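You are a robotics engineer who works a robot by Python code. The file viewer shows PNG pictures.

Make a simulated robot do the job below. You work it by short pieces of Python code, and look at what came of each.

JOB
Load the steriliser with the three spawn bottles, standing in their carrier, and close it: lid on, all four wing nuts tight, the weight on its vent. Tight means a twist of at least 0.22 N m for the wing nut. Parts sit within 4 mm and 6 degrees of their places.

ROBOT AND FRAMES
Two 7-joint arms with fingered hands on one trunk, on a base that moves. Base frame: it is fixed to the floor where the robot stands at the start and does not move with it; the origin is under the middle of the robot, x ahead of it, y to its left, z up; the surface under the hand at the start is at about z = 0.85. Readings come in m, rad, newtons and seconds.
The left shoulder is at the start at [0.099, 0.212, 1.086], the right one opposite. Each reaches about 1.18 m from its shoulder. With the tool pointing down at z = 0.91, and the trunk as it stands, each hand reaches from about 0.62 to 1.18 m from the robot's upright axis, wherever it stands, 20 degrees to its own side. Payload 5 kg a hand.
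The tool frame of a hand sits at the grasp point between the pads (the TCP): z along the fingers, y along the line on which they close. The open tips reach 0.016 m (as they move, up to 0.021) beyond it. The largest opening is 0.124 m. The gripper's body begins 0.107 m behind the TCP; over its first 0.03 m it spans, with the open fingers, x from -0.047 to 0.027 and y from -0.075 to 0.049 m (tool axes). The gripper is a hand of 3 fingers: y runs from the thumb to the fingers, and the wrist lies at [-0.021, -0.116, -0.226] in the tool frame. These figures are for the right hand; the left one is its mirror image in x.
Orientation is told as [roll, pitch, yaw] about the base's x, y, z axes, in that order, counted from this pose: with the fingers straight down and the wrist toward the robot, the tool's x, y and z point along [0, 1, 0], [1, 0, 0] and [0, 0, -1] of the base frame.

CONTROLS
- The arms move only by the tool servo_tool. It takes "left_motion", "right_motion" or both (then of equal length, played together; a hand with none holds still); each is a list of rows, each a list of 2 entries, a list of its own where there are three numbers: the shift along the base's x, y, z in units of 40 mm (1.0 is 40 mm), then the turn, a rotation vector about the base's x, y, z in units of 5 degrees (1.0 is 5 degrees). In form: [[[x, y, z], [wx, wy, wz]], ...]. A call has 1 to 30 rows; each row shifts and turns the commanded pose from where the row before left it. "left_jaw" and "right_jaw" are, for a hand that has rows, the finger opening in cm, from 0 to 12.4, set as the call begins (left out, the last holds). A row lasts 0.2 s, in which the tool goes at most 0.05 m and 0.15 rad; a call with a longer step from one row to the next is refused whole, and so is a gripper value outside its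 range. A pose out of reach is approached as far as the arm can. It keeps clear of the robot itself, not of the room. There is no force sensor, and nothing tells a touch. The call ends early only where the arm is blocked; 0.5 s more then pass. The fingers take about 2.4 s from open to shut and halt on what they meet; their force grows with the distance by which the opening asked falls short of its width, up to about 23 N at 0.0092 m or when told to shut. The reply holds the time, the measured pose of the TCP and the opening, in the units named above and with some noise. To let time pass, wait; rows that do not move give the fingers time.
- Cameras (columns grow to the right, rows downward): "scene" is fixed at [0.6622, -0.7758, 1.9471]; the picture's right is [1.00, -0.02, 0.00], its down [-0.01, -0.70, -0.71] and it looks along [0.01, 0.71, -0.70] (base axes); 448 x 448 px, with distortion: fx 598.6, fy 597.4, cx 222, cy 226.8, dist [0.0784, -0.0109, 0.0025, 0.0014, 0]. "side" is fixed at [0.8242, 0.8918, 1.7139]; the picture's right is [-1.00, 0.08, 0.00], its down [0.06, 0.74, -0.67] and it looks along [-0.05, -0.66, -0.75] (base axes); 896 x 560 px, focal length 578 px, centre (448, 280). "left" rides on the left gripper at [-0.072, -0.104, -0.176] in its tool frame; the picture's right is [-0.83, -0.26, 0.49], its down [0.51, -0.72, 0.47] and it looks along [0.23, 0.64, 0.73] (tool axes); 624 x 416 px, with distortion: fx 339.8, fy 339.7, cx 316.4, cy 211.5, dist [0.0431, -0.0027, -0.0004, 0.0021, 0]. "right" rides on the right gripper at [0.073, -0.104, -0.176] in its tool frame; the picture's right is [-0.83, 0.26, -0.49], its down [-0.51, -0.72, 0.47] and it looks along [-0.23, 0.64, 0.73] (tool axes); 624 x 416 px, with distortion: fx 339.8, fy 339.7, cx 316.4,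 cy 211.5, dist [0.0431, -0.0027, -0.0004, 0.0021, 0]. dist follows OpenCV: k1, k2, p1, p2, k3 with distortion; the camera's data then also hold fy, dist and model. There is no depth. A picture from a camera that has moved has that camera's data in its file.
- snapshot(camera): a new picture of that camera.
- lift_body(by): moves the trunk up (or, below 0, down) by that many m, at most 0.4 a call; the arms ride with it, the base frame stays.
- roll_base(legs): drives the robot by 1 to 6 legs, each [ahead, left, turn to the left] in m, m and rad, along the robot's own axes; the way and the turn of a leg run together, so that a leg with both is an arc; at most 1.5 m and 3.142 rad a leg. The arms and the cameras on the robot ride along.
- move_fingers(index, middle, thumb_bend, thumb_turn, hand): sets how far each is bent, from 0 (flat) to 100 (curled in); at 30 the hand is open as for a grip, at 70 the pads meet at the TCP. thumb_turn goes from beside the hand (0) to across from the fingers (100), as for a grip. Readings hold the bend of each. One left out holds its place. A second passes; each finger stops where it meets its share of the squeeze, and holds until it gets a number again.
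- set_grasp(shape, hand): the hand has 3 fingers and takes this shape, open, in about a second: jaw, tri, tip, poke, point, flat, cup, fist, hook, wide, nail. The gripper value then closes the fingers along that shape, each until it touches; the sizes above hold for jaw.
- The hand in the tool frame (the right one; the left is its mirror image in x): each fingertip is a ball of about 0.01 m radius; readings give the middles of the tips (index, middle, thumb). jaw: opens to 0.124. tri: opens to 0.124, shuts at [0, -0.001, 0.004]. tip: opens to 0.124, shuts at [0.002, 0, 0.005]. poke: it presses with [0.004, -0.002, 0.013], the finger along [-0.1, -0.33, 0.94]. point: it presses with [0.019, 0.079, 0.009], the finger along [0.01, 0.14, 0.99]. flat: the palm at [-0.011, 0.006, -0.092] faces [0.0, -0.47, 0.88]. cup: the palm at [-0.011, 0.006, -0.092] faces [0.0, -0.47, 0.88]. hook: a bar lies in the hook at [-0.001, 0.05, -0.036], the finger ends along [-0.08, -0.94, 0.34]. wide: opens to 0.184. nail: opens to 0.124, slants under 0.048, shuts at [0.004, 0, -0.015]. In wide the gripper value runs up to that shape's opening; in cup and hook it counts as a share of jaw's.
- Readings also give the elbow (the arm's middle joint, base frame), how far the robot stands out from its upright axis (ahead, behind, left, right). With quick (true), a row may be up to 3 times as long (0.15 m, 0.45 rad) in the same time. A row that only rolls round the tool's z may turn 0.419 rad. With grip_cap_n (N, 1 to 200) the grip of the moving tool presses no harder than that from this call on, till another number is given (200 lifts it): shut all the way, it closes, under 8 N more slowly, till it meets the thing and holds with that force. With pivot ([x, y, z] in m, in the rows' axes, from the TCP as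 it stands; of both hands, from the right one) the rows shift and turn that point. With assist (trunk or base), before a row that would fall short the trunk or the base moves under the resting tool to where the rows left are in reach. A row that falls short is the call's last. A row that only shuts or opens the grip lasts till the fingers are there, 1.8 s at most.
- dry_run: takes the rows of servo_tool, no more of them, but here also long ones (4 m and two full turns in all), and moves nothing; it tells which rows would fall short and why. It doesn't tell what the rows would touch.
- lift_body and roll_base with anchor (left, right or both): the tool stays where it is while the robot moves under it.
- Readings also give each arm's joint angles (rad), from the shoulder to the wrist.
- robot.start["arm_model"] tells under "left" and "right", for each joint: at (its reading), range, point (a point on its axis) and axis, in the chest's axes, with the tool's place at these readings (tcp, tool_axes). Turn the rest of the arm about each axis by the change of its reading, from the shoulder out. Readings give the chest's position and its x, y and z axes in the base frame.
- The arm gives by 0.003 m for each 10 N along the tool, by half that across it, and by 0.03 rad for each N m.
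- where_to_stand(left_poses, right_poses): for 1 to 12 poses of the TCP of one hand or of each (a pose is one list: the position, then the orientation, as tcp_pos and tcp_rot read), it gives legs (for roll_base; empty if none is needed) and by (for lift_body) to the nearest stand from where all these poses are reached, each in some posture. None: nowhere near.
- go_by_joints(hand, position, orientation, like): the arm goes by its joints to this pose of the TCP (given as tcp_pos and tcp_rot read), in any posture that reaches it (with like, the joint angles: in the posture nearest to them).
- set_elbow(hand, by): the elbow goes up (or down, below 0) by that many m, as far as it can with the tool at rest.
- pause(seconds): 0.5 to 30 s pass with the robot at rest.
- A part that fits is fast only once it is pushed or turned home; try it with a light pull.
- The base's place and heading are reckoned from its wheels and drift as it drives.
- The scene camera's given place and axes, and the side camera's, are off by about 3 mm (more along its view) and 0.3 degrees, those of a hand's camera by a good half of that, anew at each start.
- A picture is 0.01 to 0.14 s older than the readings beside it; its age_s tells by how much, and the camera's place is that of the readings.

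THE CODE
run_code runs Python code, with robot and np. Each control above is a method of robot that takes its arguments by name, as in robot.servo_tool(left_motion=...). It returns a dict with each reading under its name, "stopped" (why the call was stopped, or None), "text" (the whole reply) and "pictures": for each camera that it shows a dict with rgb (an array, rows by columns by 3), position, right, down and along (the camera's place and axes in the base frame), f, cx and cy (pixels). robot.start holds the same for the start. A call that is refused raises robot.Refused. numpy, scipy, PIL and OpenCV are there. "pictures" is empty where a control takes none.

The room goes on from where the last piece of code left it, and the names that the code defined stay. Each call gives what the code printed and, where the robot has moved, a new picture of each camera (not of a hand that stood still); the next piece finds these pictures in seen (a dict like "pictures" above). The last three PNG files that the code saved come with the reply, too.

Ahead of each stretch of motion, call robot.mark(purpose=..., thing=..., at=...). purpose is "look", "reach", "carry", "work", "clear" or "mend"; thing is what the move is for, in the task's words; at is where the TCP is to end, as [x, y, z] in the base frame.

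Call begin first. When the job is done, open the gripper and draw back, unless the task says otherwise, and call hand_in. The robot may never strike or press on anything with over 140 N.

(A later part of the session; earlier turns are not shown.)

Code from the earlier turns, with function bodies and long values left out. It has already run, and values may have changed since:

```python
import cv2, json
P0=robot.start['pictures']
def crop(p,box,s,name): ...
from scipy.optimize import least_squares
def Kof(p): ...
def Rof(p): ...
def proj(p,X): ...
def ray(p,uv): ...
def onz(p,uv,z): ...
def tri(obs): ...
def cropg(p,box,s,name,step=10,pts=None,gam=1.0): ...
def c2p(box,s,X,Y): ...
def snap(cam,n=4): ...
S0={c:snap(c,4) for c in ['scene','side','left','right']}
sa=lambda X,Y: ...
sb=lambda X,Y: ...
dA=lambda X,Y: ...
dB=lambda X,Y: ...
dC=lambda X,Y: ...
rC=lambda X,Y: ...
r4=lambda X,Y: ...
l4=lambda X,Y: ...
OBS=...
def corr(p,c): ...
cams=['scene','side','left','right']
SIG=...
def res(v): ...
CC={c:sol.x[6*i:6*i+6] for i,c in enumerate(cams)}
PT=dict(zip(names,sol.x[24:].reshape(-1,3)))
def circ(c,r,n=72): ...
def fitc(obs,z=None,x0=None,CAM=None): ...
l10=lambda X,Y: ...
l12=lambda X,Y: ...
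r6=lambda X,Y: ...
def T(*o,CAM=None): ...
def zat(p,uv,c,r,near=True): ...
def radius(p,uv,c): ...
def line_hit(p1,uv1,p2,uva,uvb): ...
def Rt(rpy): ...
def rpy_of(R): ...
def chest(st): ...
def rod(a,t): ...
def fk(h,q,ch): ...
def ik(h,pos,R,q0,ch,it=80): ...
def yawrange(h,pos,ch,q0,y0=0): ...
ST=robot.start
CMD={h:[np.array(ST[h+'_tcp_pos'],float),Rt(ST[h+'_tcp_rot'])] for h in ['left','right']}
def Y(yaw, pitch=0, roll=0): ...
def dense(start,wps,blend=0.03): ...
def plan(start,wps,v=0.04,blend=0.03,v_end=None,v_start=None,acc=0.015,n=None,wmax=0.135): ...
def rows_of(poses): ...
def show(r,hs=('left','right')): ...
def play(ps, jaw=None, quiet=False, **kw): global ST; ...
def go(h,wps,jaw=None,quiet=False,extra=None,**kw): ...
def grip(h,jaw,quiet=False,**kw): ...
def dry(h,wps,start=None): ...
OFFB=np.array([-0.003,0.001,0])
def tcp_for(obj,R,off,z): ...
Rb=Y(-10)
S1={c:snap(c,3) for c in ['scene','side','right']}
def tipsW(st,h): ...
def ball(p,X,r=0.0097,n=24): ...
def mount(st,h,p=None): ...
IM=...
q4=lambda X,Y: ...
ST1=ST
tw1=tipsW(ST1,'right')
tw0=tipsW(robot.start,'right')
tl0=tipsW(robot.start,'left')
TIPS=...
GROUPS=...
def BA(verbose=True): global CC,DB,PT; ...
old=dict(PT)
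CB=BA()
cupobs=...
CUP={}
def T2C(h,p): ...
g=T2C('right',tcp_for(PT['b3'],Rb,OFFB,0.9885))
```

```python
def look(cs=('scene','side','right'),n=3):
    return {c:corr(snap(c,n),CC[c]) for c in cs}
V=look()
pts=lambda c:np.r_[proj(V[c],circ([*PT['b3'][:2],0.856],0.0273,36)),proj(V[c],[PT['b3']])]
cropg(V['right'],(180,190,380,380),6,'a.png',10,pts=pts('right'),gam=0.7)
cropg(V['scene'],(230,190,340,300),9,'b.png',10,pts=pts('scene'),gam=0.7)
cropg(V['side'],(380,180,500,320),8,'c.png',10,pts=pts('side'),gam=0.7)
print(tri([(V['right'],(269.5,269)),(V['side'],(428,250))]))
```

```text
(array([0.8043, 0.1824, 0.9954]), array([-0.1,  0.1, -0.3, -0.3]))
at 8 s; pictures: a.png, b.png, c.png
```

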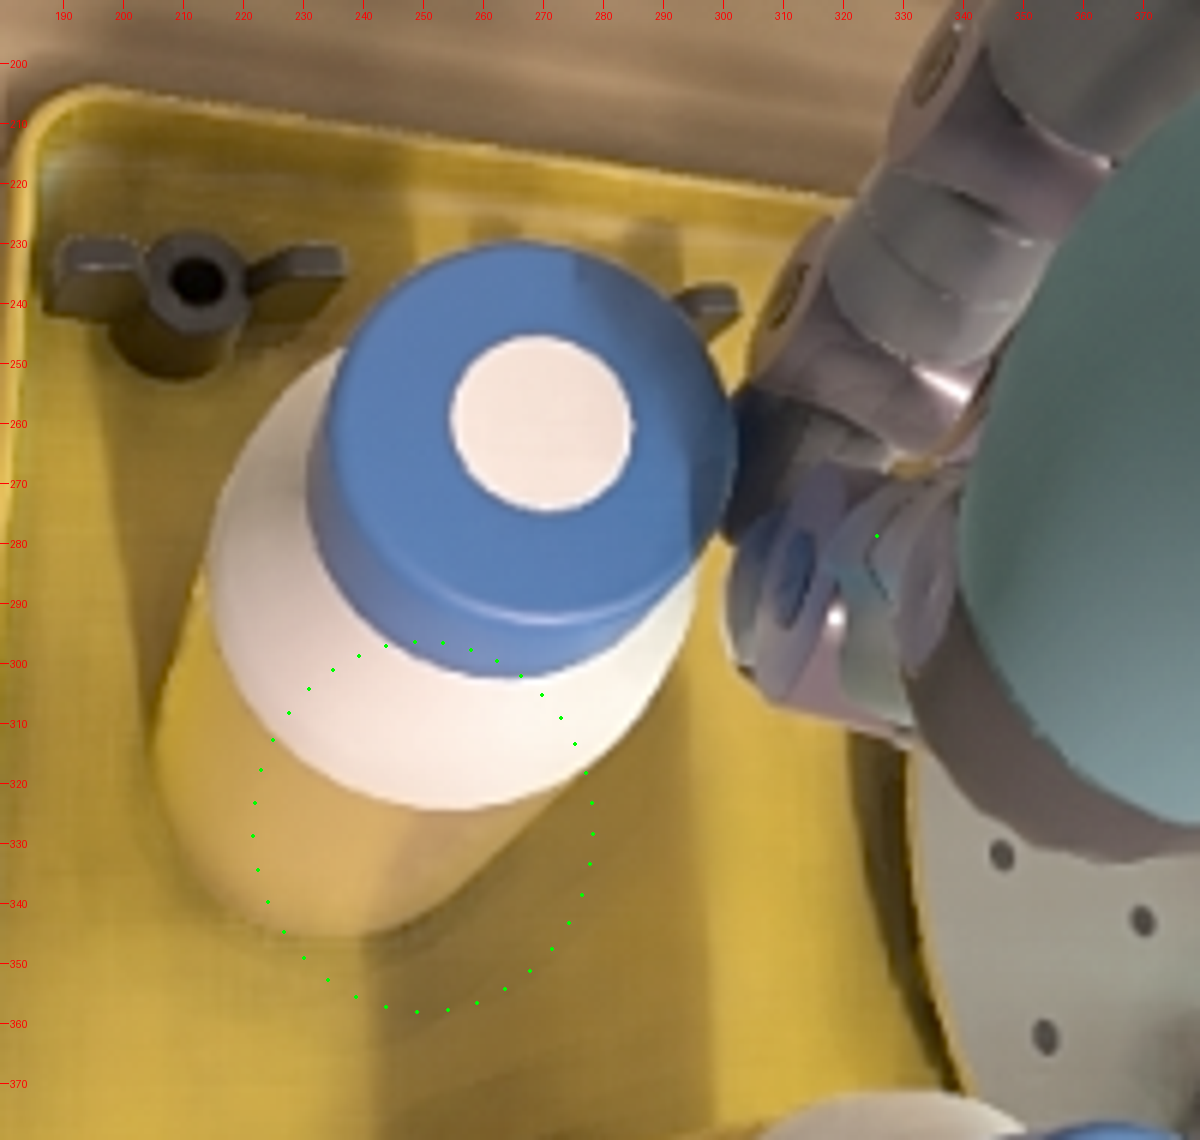

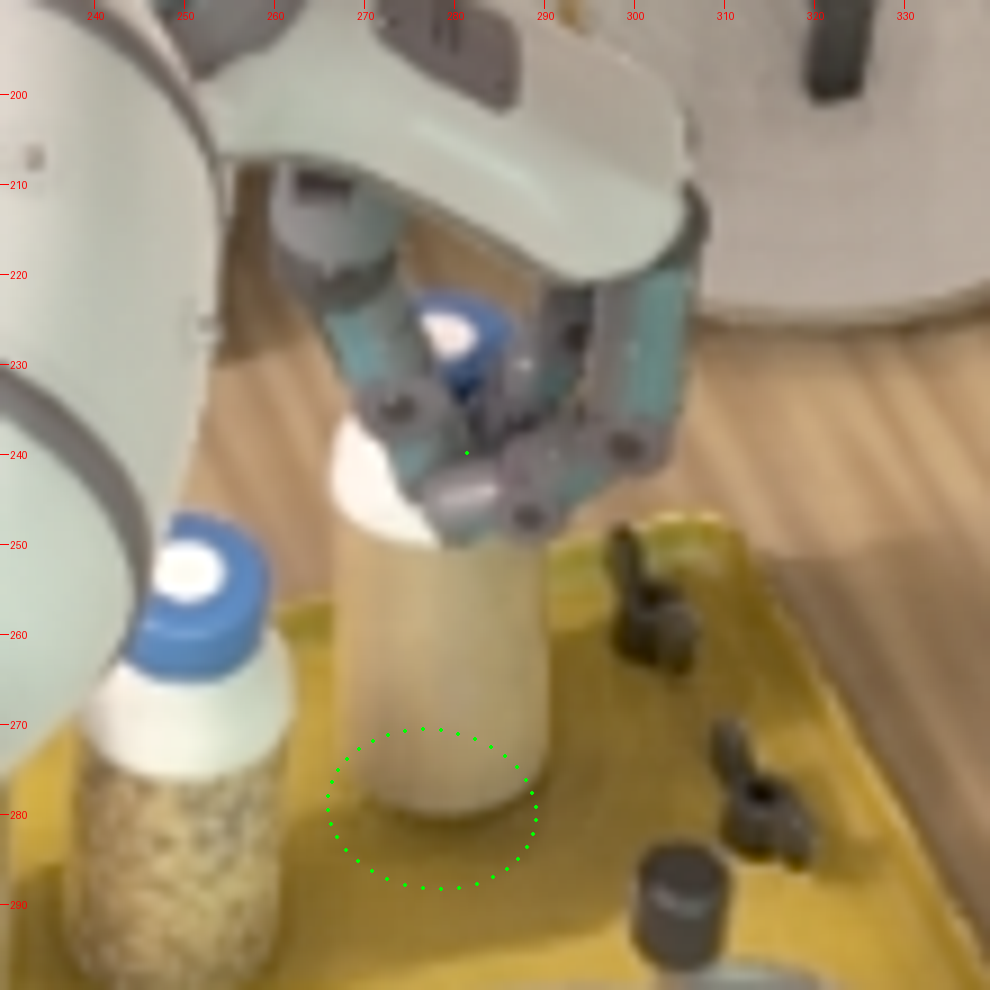

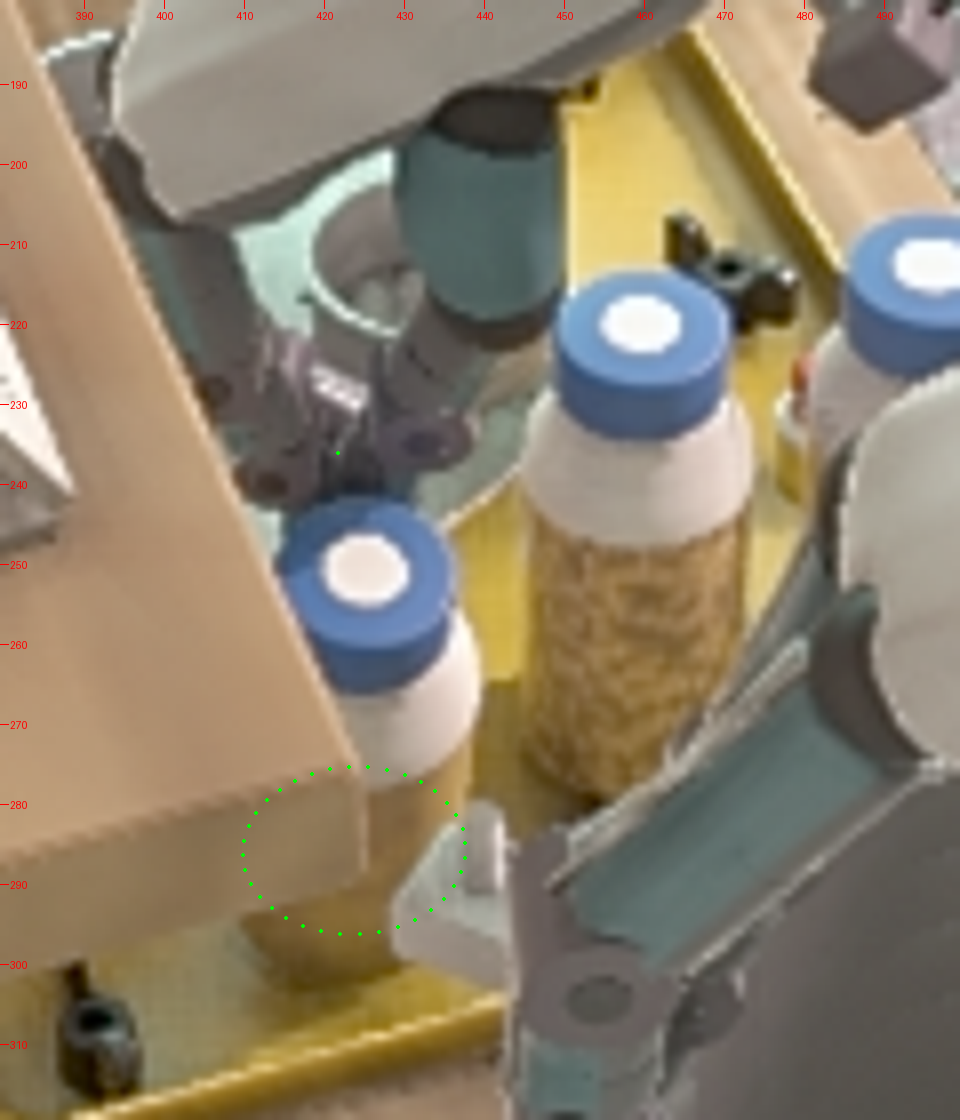

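```python
print(tri([(V['right'],c2p((180,190),6,541,423)),(V['side'],c2p((380,180),8,366,569)),(V['scene'],c2p((230,190),9,449,333))]))
robot.mark(purpose='mend',thing='spawn bottle',at=CMD['right'][0].tolist())
r=grip('right',6.2)
robot.pause(seconds=1.0)
V=look()
def blob(p,uv,rad=12,dark=False,frac=0.5):
    # sub-pixel centre of the bright (or dark) spot around uv
    x0,y0=int(round(uv[0])),int(round(uv[1])); a=p['rgb'].astype(float)
    xa,ya=max(x0-rad,0),max(y0-rad,0)
    sub=a[ya:y0+rad+1,xa:x0+rad+1]; g=sub[...,0] if not dark else -sub.mean(2)
    s=6; G=cv2.resize(g,None,fx=s,fy=s,interpolation=cv2.INTER_CUBIC)
    cy,cx=int((uv[1]-ya+.5)*s),int((uv[0]-xa+.5)*s)
    pk=G[max(cy-s,0):cy+s,max(cx-s,0):cx+s].max(); lo=np.percentile(g,10 if not dark else 40)
    n,lab=cv2.connectedComponents((G>lo+(pk-lo)*frac).astype(np.uint8))
    w=G[max(cy-s,0):cy+s,max(cx-s,0):cx+s]; iy,ix=np.unravel_index(w.argmax(),w.shape)
    m=lab==lab[max(cy-s,0)+iy,max(cx-s,0)+ix]; yy,xx=np.nonzero(m)
    return np.array([xa+(xx.mean()+.5)/s-.5,ya+(yy.mean()+.5)/s-.5]),np.sqrt(m.sum()/np.pi)/s
guess=[0.815,0.161,0.991]
for c in V: print(c,proj(V[c],guess))
cropg(V['right'],(200,190,400,380),6,'a.png',10,gam=0.7)
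cropg(V['scene'],(230,190,340,300),9,'b.png',10,gam=0.7)
cropg(V['side'],(380,180,500,320),8,'c.png',10,gam=0.7)
```

```text
(array([0.8104, 0.183 , 0.9941]), array([ 0. ,  0.1, -1. ,  0.1, -0.8, -0.3]))
t 9.3 stopped None
right [0.8103, 0.1458, 0.9901] [ 0.    0.29 -9.8 ] w 0.0589 err mm [-1.2 -1.2  1.6] q [2.351, 0.209, -1.473, 1.557, 1.07, -1.653, 1.464] elb [0.5706, -0.2755, 1.1556]
   tips [[0.0081, 0.0412, 0.005], [-0.0157, 0.041, 0.0045], [0.0001, -0.0419, 0.004]] [50.0, 50.0, 51.0, 100.0]
scene [[281.4713 234.0552]]
side [[421.1249 243.1827]]
right [[301.4997 267.0777]]
at 10 s; pictures: scene, right, side, a.png, b.png, c.png
```

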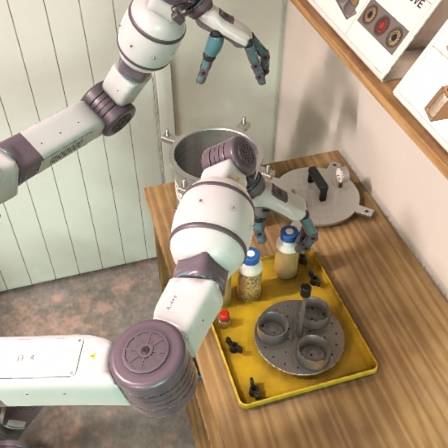

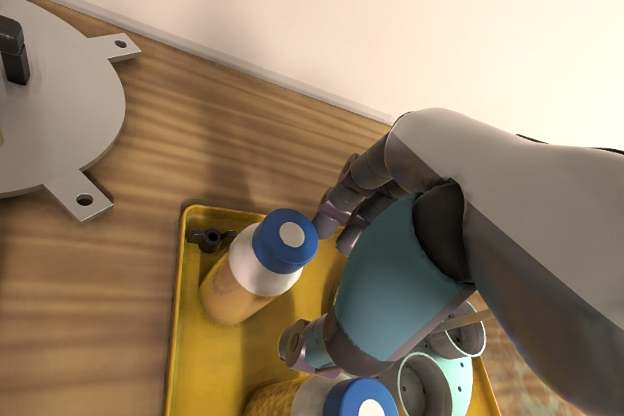

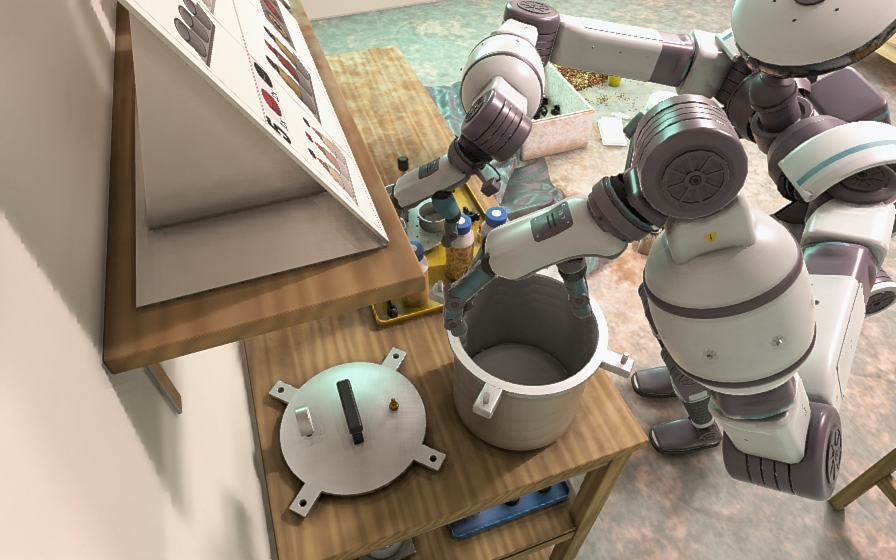

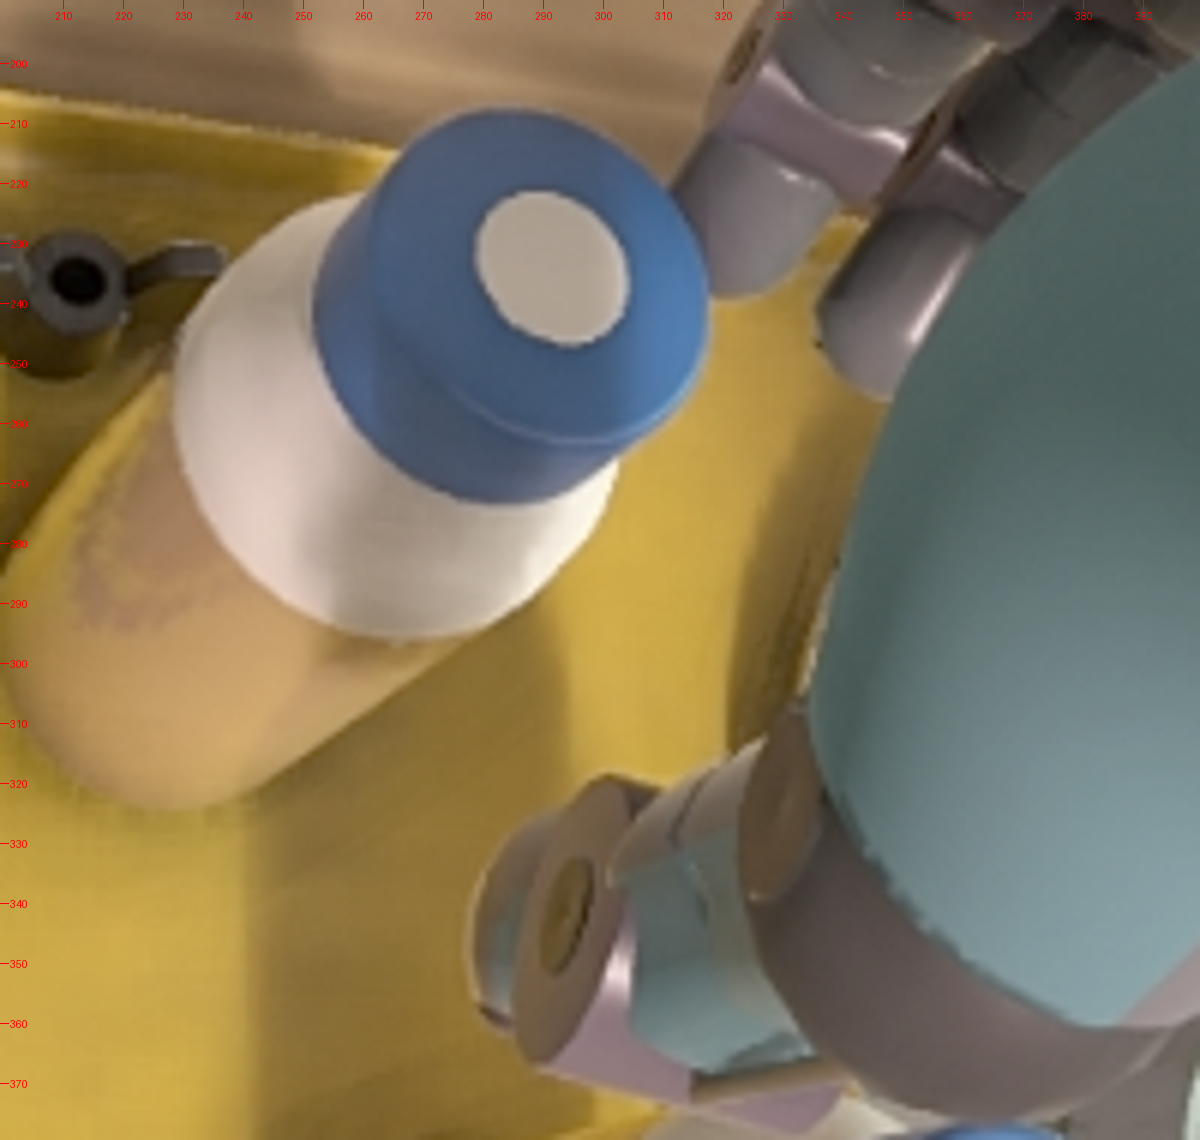

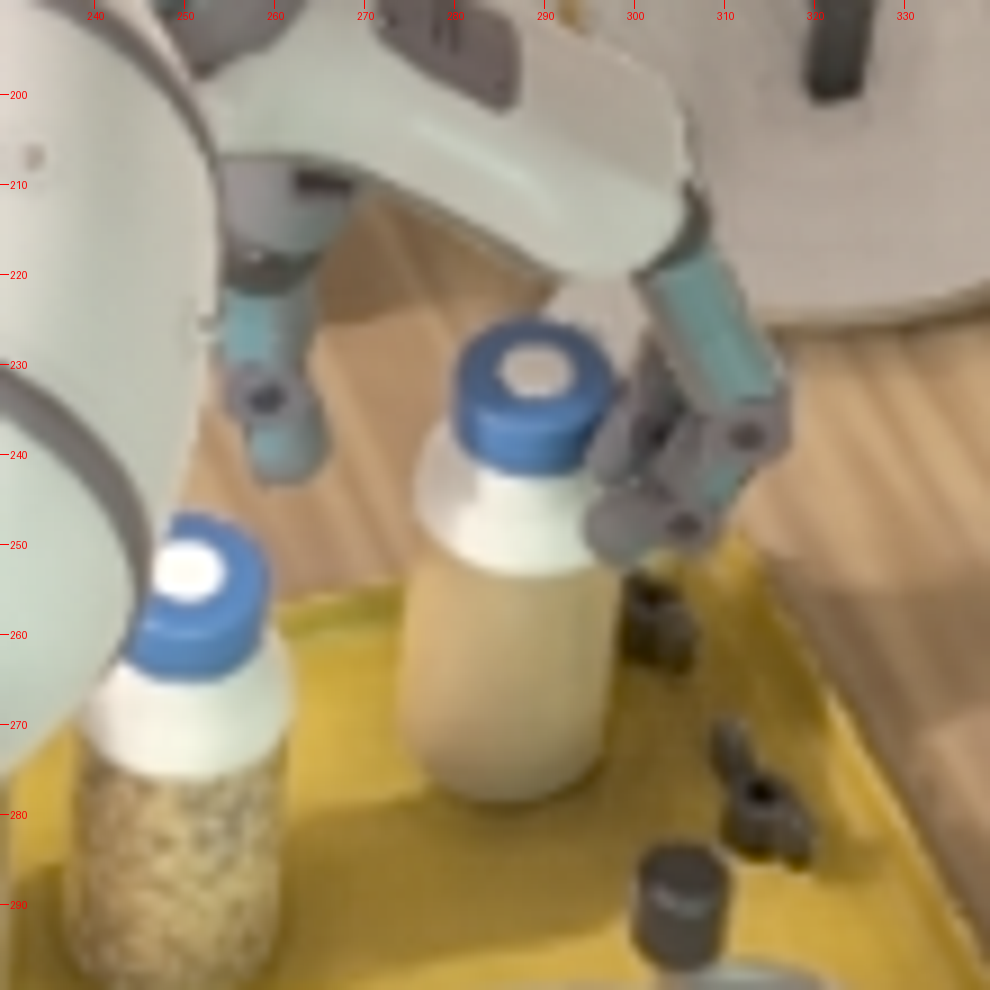

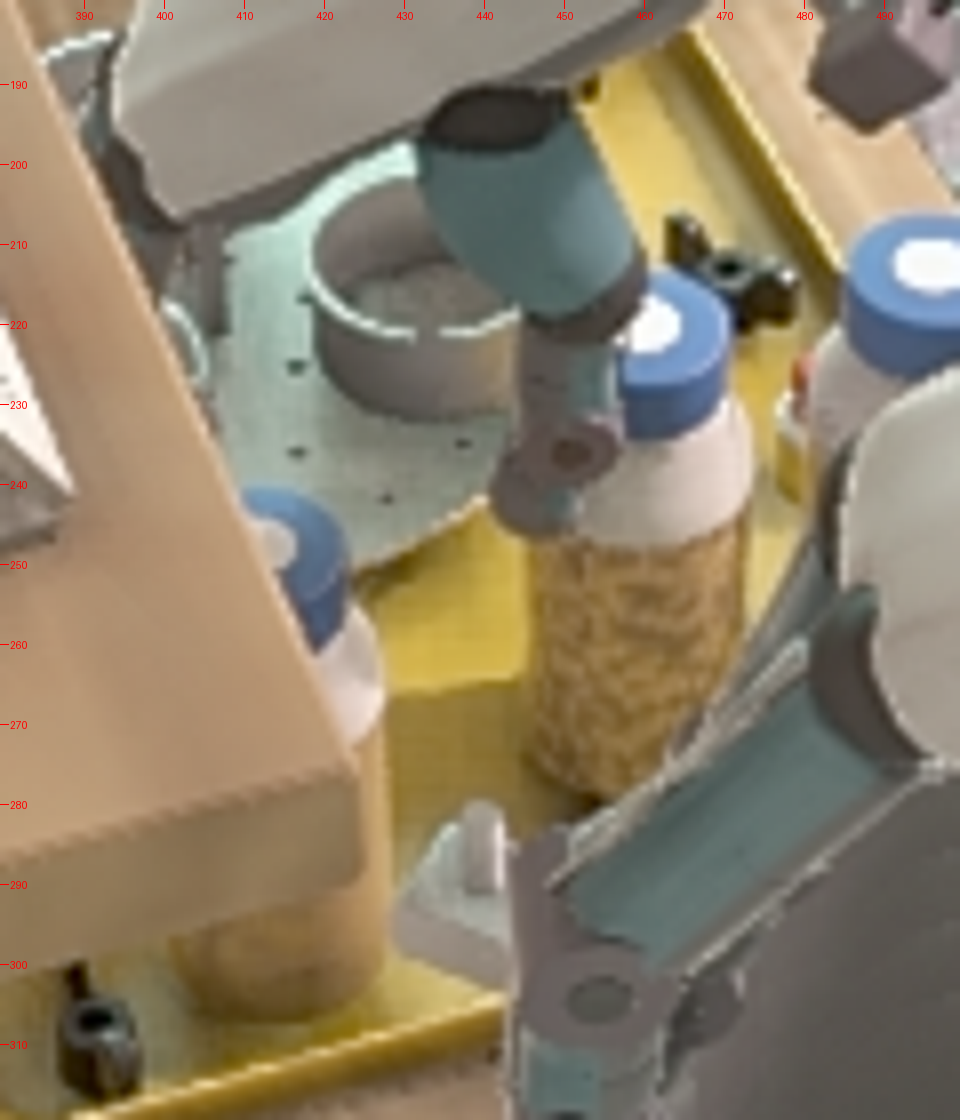

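```python
u1,_=blob(V['right'],(291.5,233.7),20); u2,_=blob(V['scene'],(289.1,230.6),7); print(u1,u2)
X,rr=tri([(V['right'],u1),(V['scene'],u2),(V['side'],(412.0,247.6))]); print(X,rr,onz(V['right'],u1,0.991),onz(V['scene'],u2,0.991))
b3=onz(V['right'],u1,0.991)
ERR={'right':np.array([-0.0012,-0.0012,0.0015]),'left':np.zeros(3)}
def T2C(h,p): return np.array(p)-DB[h]-ERR[h]
OFFB=np.array([-0.002,0.001,0])
g=T2C('right',tcp_for(b3,Rb,OFFB,0.985))
robot.mark(purpose='mend',thing='spawn bottle',at=g.tolist())
r=go('right',[(CMD['right'][0]+Rb@[0.004,0.012,0.002],Rb),(g,Rb)],v=0.012,blend=0.01)
V=look(('scene','right'))
u1,_=blob(V['right'],proj(V['right'],b3)[0],20); Xb=onz(V['right'],u1,0.991)
def intool(h,X,st=None):
    st=st or ST; return Rt(st[h+'_tcp_rot']).T@(np.array(X)-np.array(st[h+'_tcp_pos'])-DB[h])
print(Xb,intool('right',Xb))
cropg(V['right'],(240,190,400,380),6,'a.png',10,gam=0.7)
cropg(V['scene'],(230,190,340,300),9,'b.png',10,gam=0.7)
```

```text
[291.6735 234.1633] [289.0729 230.8475]
[0.8334 0.1722 0.9927] [-0.   0.5  0.2 -1.  -1.1 -0.1] [0.8349 0.1716 0.991 ] [0.8329 0.1707 0.991 ]
t 11.6 stopped None
right [0.8339, 0.1744, 0.9853] [-0.06 -0.11 -9.91] w 0.059 err mm [-0.3 -1.3  1.8] q [2.358, 0.14, -1.501, 1.447, 1.065, -1.611, 1.443] elb [0.5719, -0.2397, 1.161]
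   tips [[0.0081, 0.0412, 0.005], [-0.0157, 0.041, 0.0045], [0.0001, -0.0419, 0.004]] [50.0, 50.0, 51.0, 100.0]
[0.8331 0.1697 0.991 ] [-0.0043 -0.0013 -0.0057]
at 12 s; pictures: scene, right, side, a.png, b.png
```

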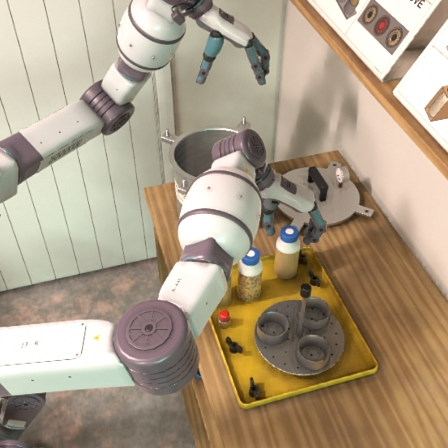

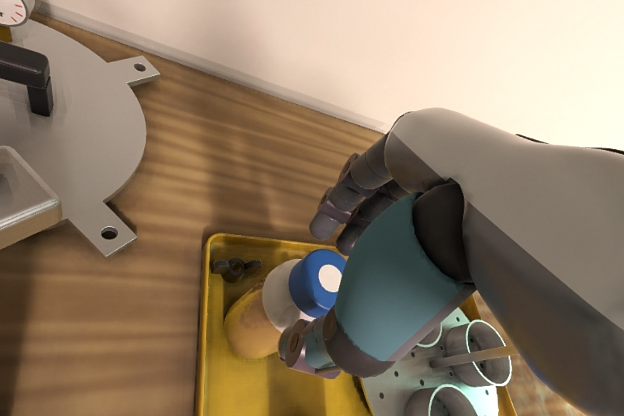

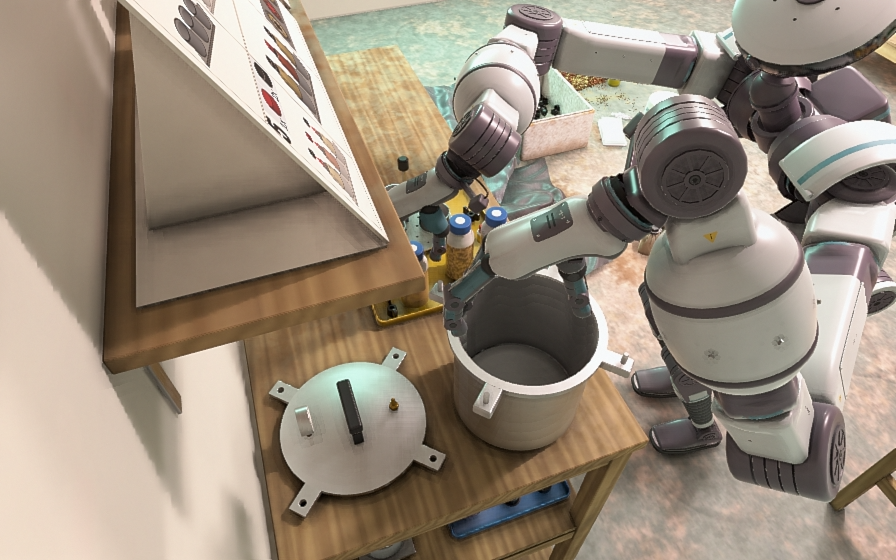

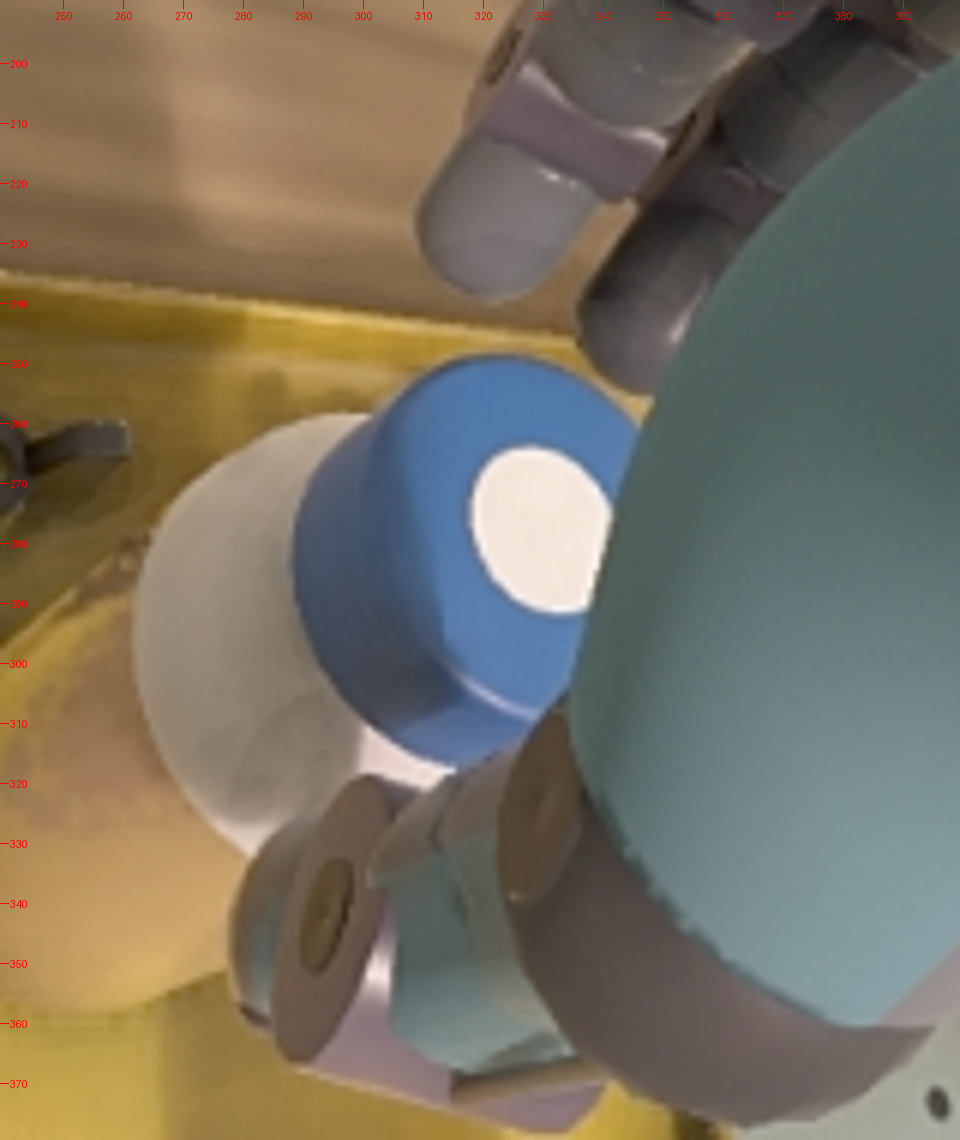

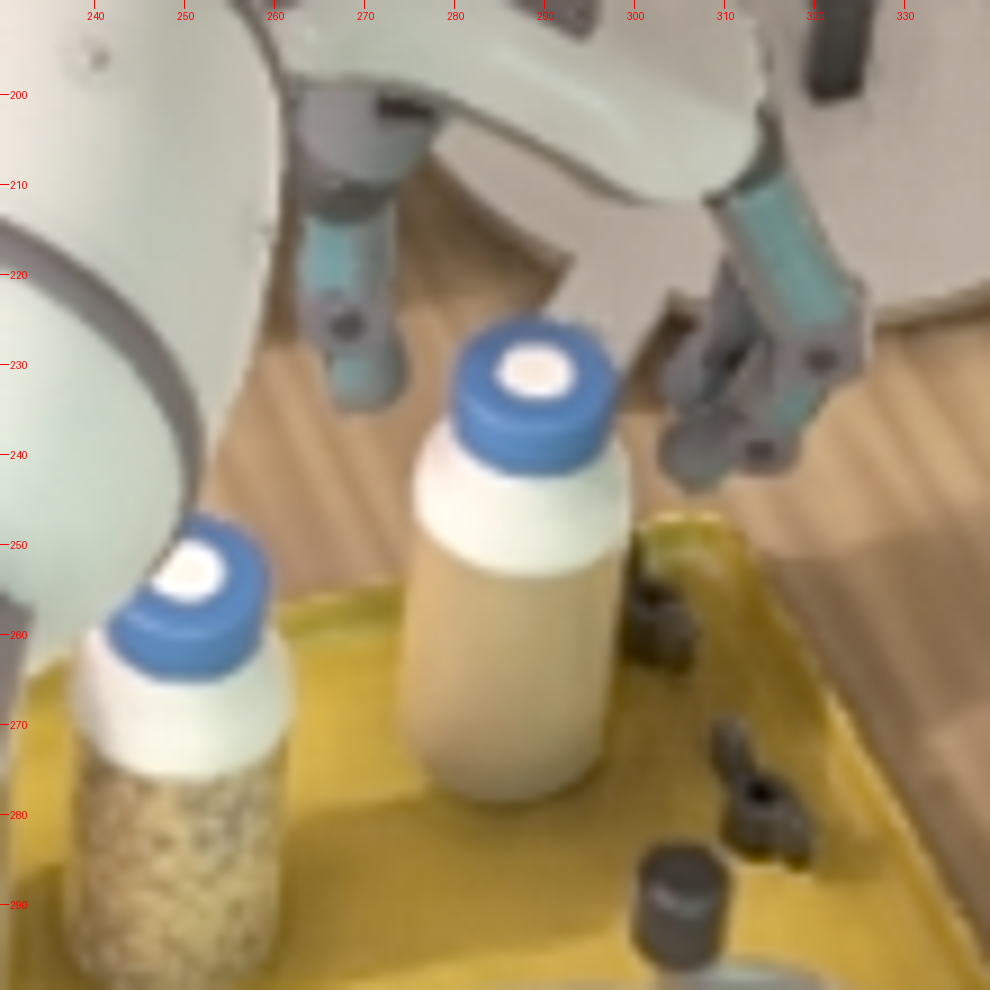

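```python
r=grip('right',3.2)
V=look()
u1,_=blob(V['right'],proj(V['right'],Xb)[0],20);u2,_=blob(V['scene'],proj(V['scene'],Xb)[0],7); print(u1,u2, onz(V['scene'],u2,0.991))
cropg(V['right'],(220,190,400,380),6,'a.png',10,gam=0.7)
cropg(V['scene'],(230,190,340,300),9,'b.png',10,gam=0.7)
```

```text
t 12.9 stopped None
right [0.8327, 0.1734, 0.9845] [-0.06 -0.11 -9.91] w 0.0371 err mm [-1.5 -2.3  1. ] q [2.356, 0.14, -1.501, 1.449, 1.065, -1.611, 1.445] elb [0.5725, -0.2436, 1.1552]
   tips [[0.0083, 0.0274, 0.0037], [-0.0158, 0.0283, 0.0039], [0.0011, -0.0264, 0.0029]] [59.0, 59.0, 58.0, 100.0]
[330.7091 273.9927] [290.0405 230.8304] [0.8351 0.1707 0.991 ]
at 13 s; pictures: scene, right, side, a.png, b.png
```

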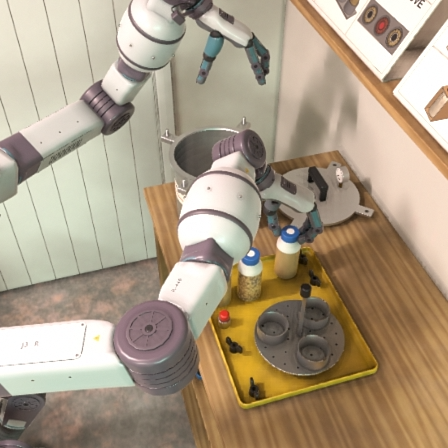

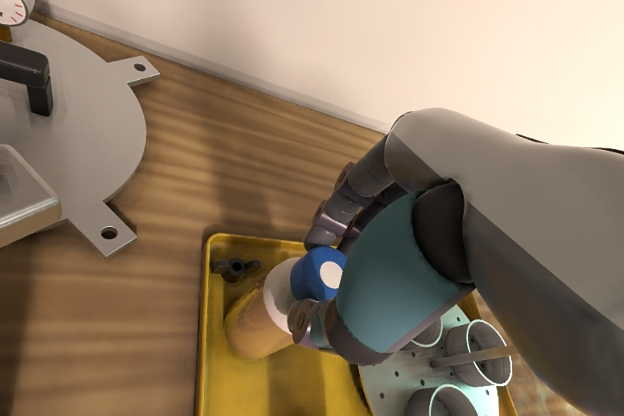

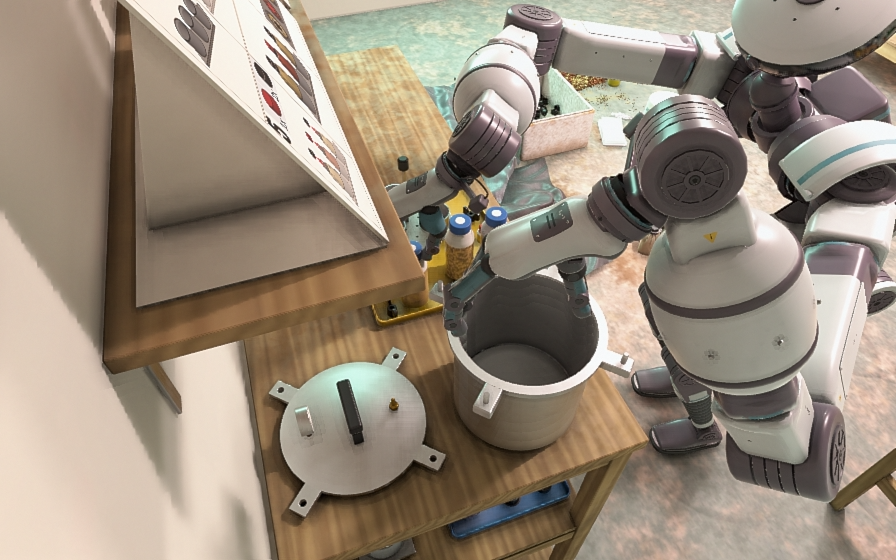

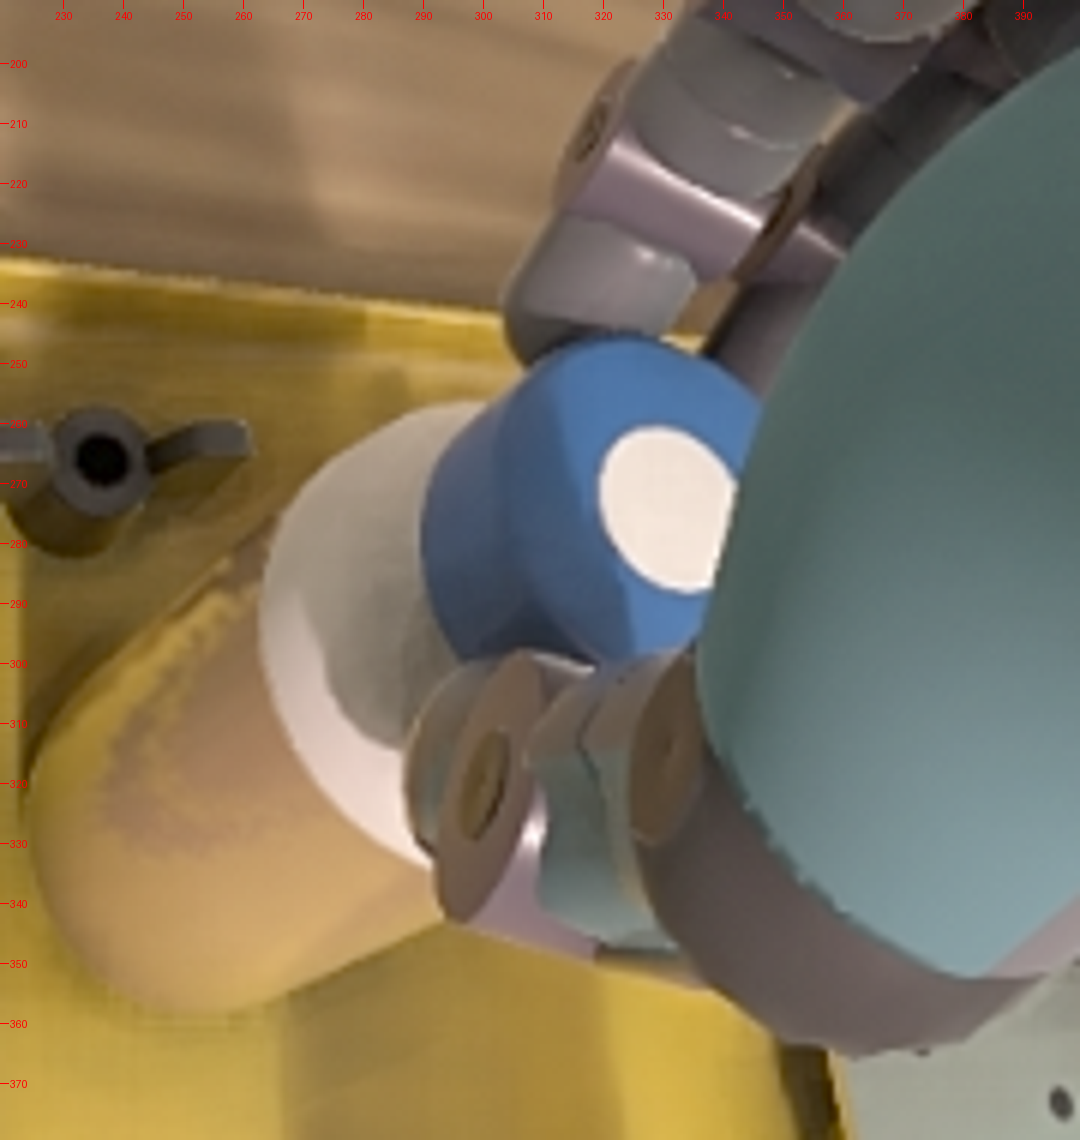

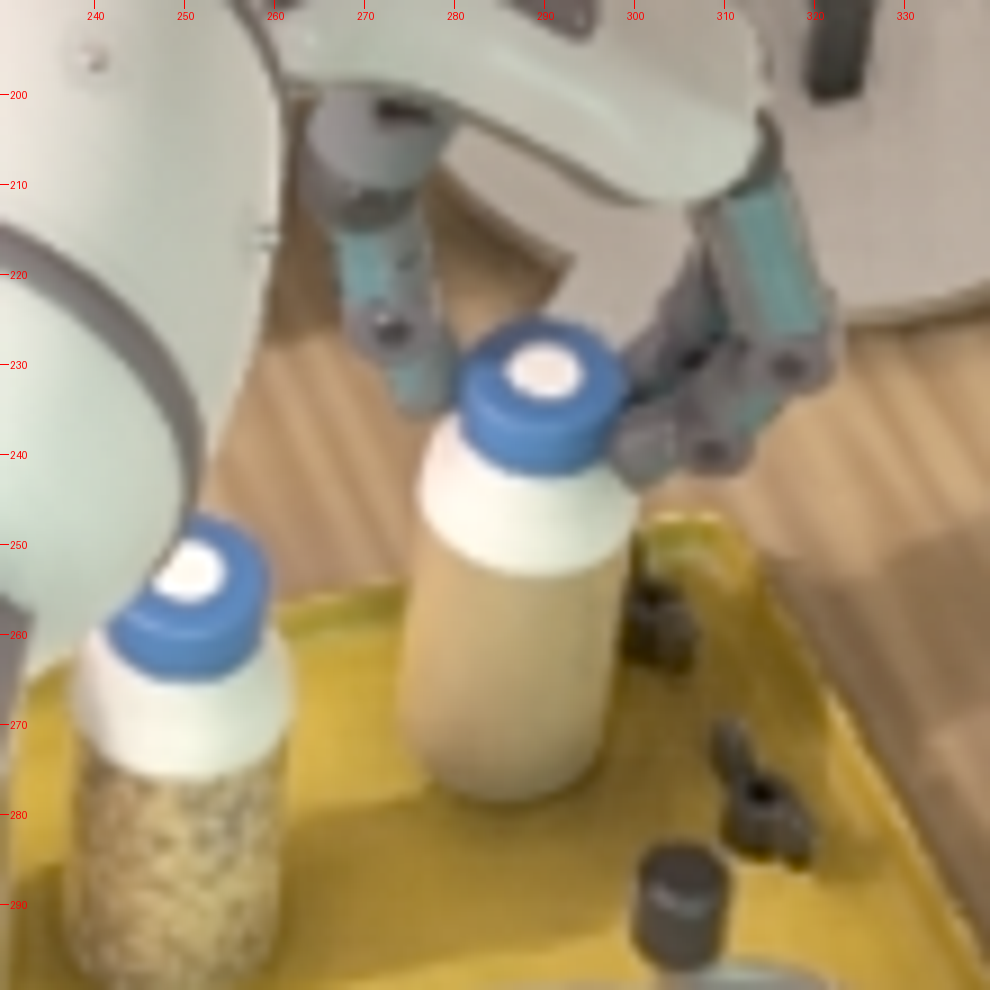

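```python
print(V['right']['position'])
foot=np.array([0.8331,0.1702]); c0=CMD['right'][0].copy()
dxy=np.r_[CUP[3]-foot,0]
robot.mark(purpose='carry',thing='spawn bottle',at=(c0+dxy+[0,0,0.0195]).tolist())
r=go('right',[(c0+[0,0,0.075],Rb),(c0+dxy+[0,0,0.08],Rb),(c0+dxy+[0,0,0.058],Rb)],v=0.03,blend=0.025)
V=look()
def bpts(p,c,zb,n=36): return np.r_[proj(p,circ([*c,zb],0.0273,n)),proj(p,circ([*c,zb+0.091],0.0273,n)),proj(p,[[*c,zb+0.135]])]
cropg(V['right'],(200,200,400,400),6,'a.png',10,gam=0.7,pts=bpts(V['right'],CUP[3],0.914))
cropg(V['scene'],(265,225,365,345),9,'b.png',10,gam=0.7,pts=bpts(V['scene'],CUP[3],0.914))
```

```text
[0.7388 0.2647 1.161 ]
t 15.5 stopped None
right [0.8794, 0.0233, 1.0416] [  0.06  -0.11 -10.26] w 0.0338 err mm [ 0.2 -0.4  0.1] q [2.386, 0.375, -1.436, 1.491, 1.103, -1.592, 1.246] elb [0.55, -0.3544, 1.1696]
   tips [[0.0079, 0.0257, 0.0052], [-0.0161, 0.027, 0.0052], [-0.0005, -0.0282, 0.0038]] [60.0, 59.0, 59.0, 100.0]
at 15 s; pictures: scene, right, side, a.png, b.png
```

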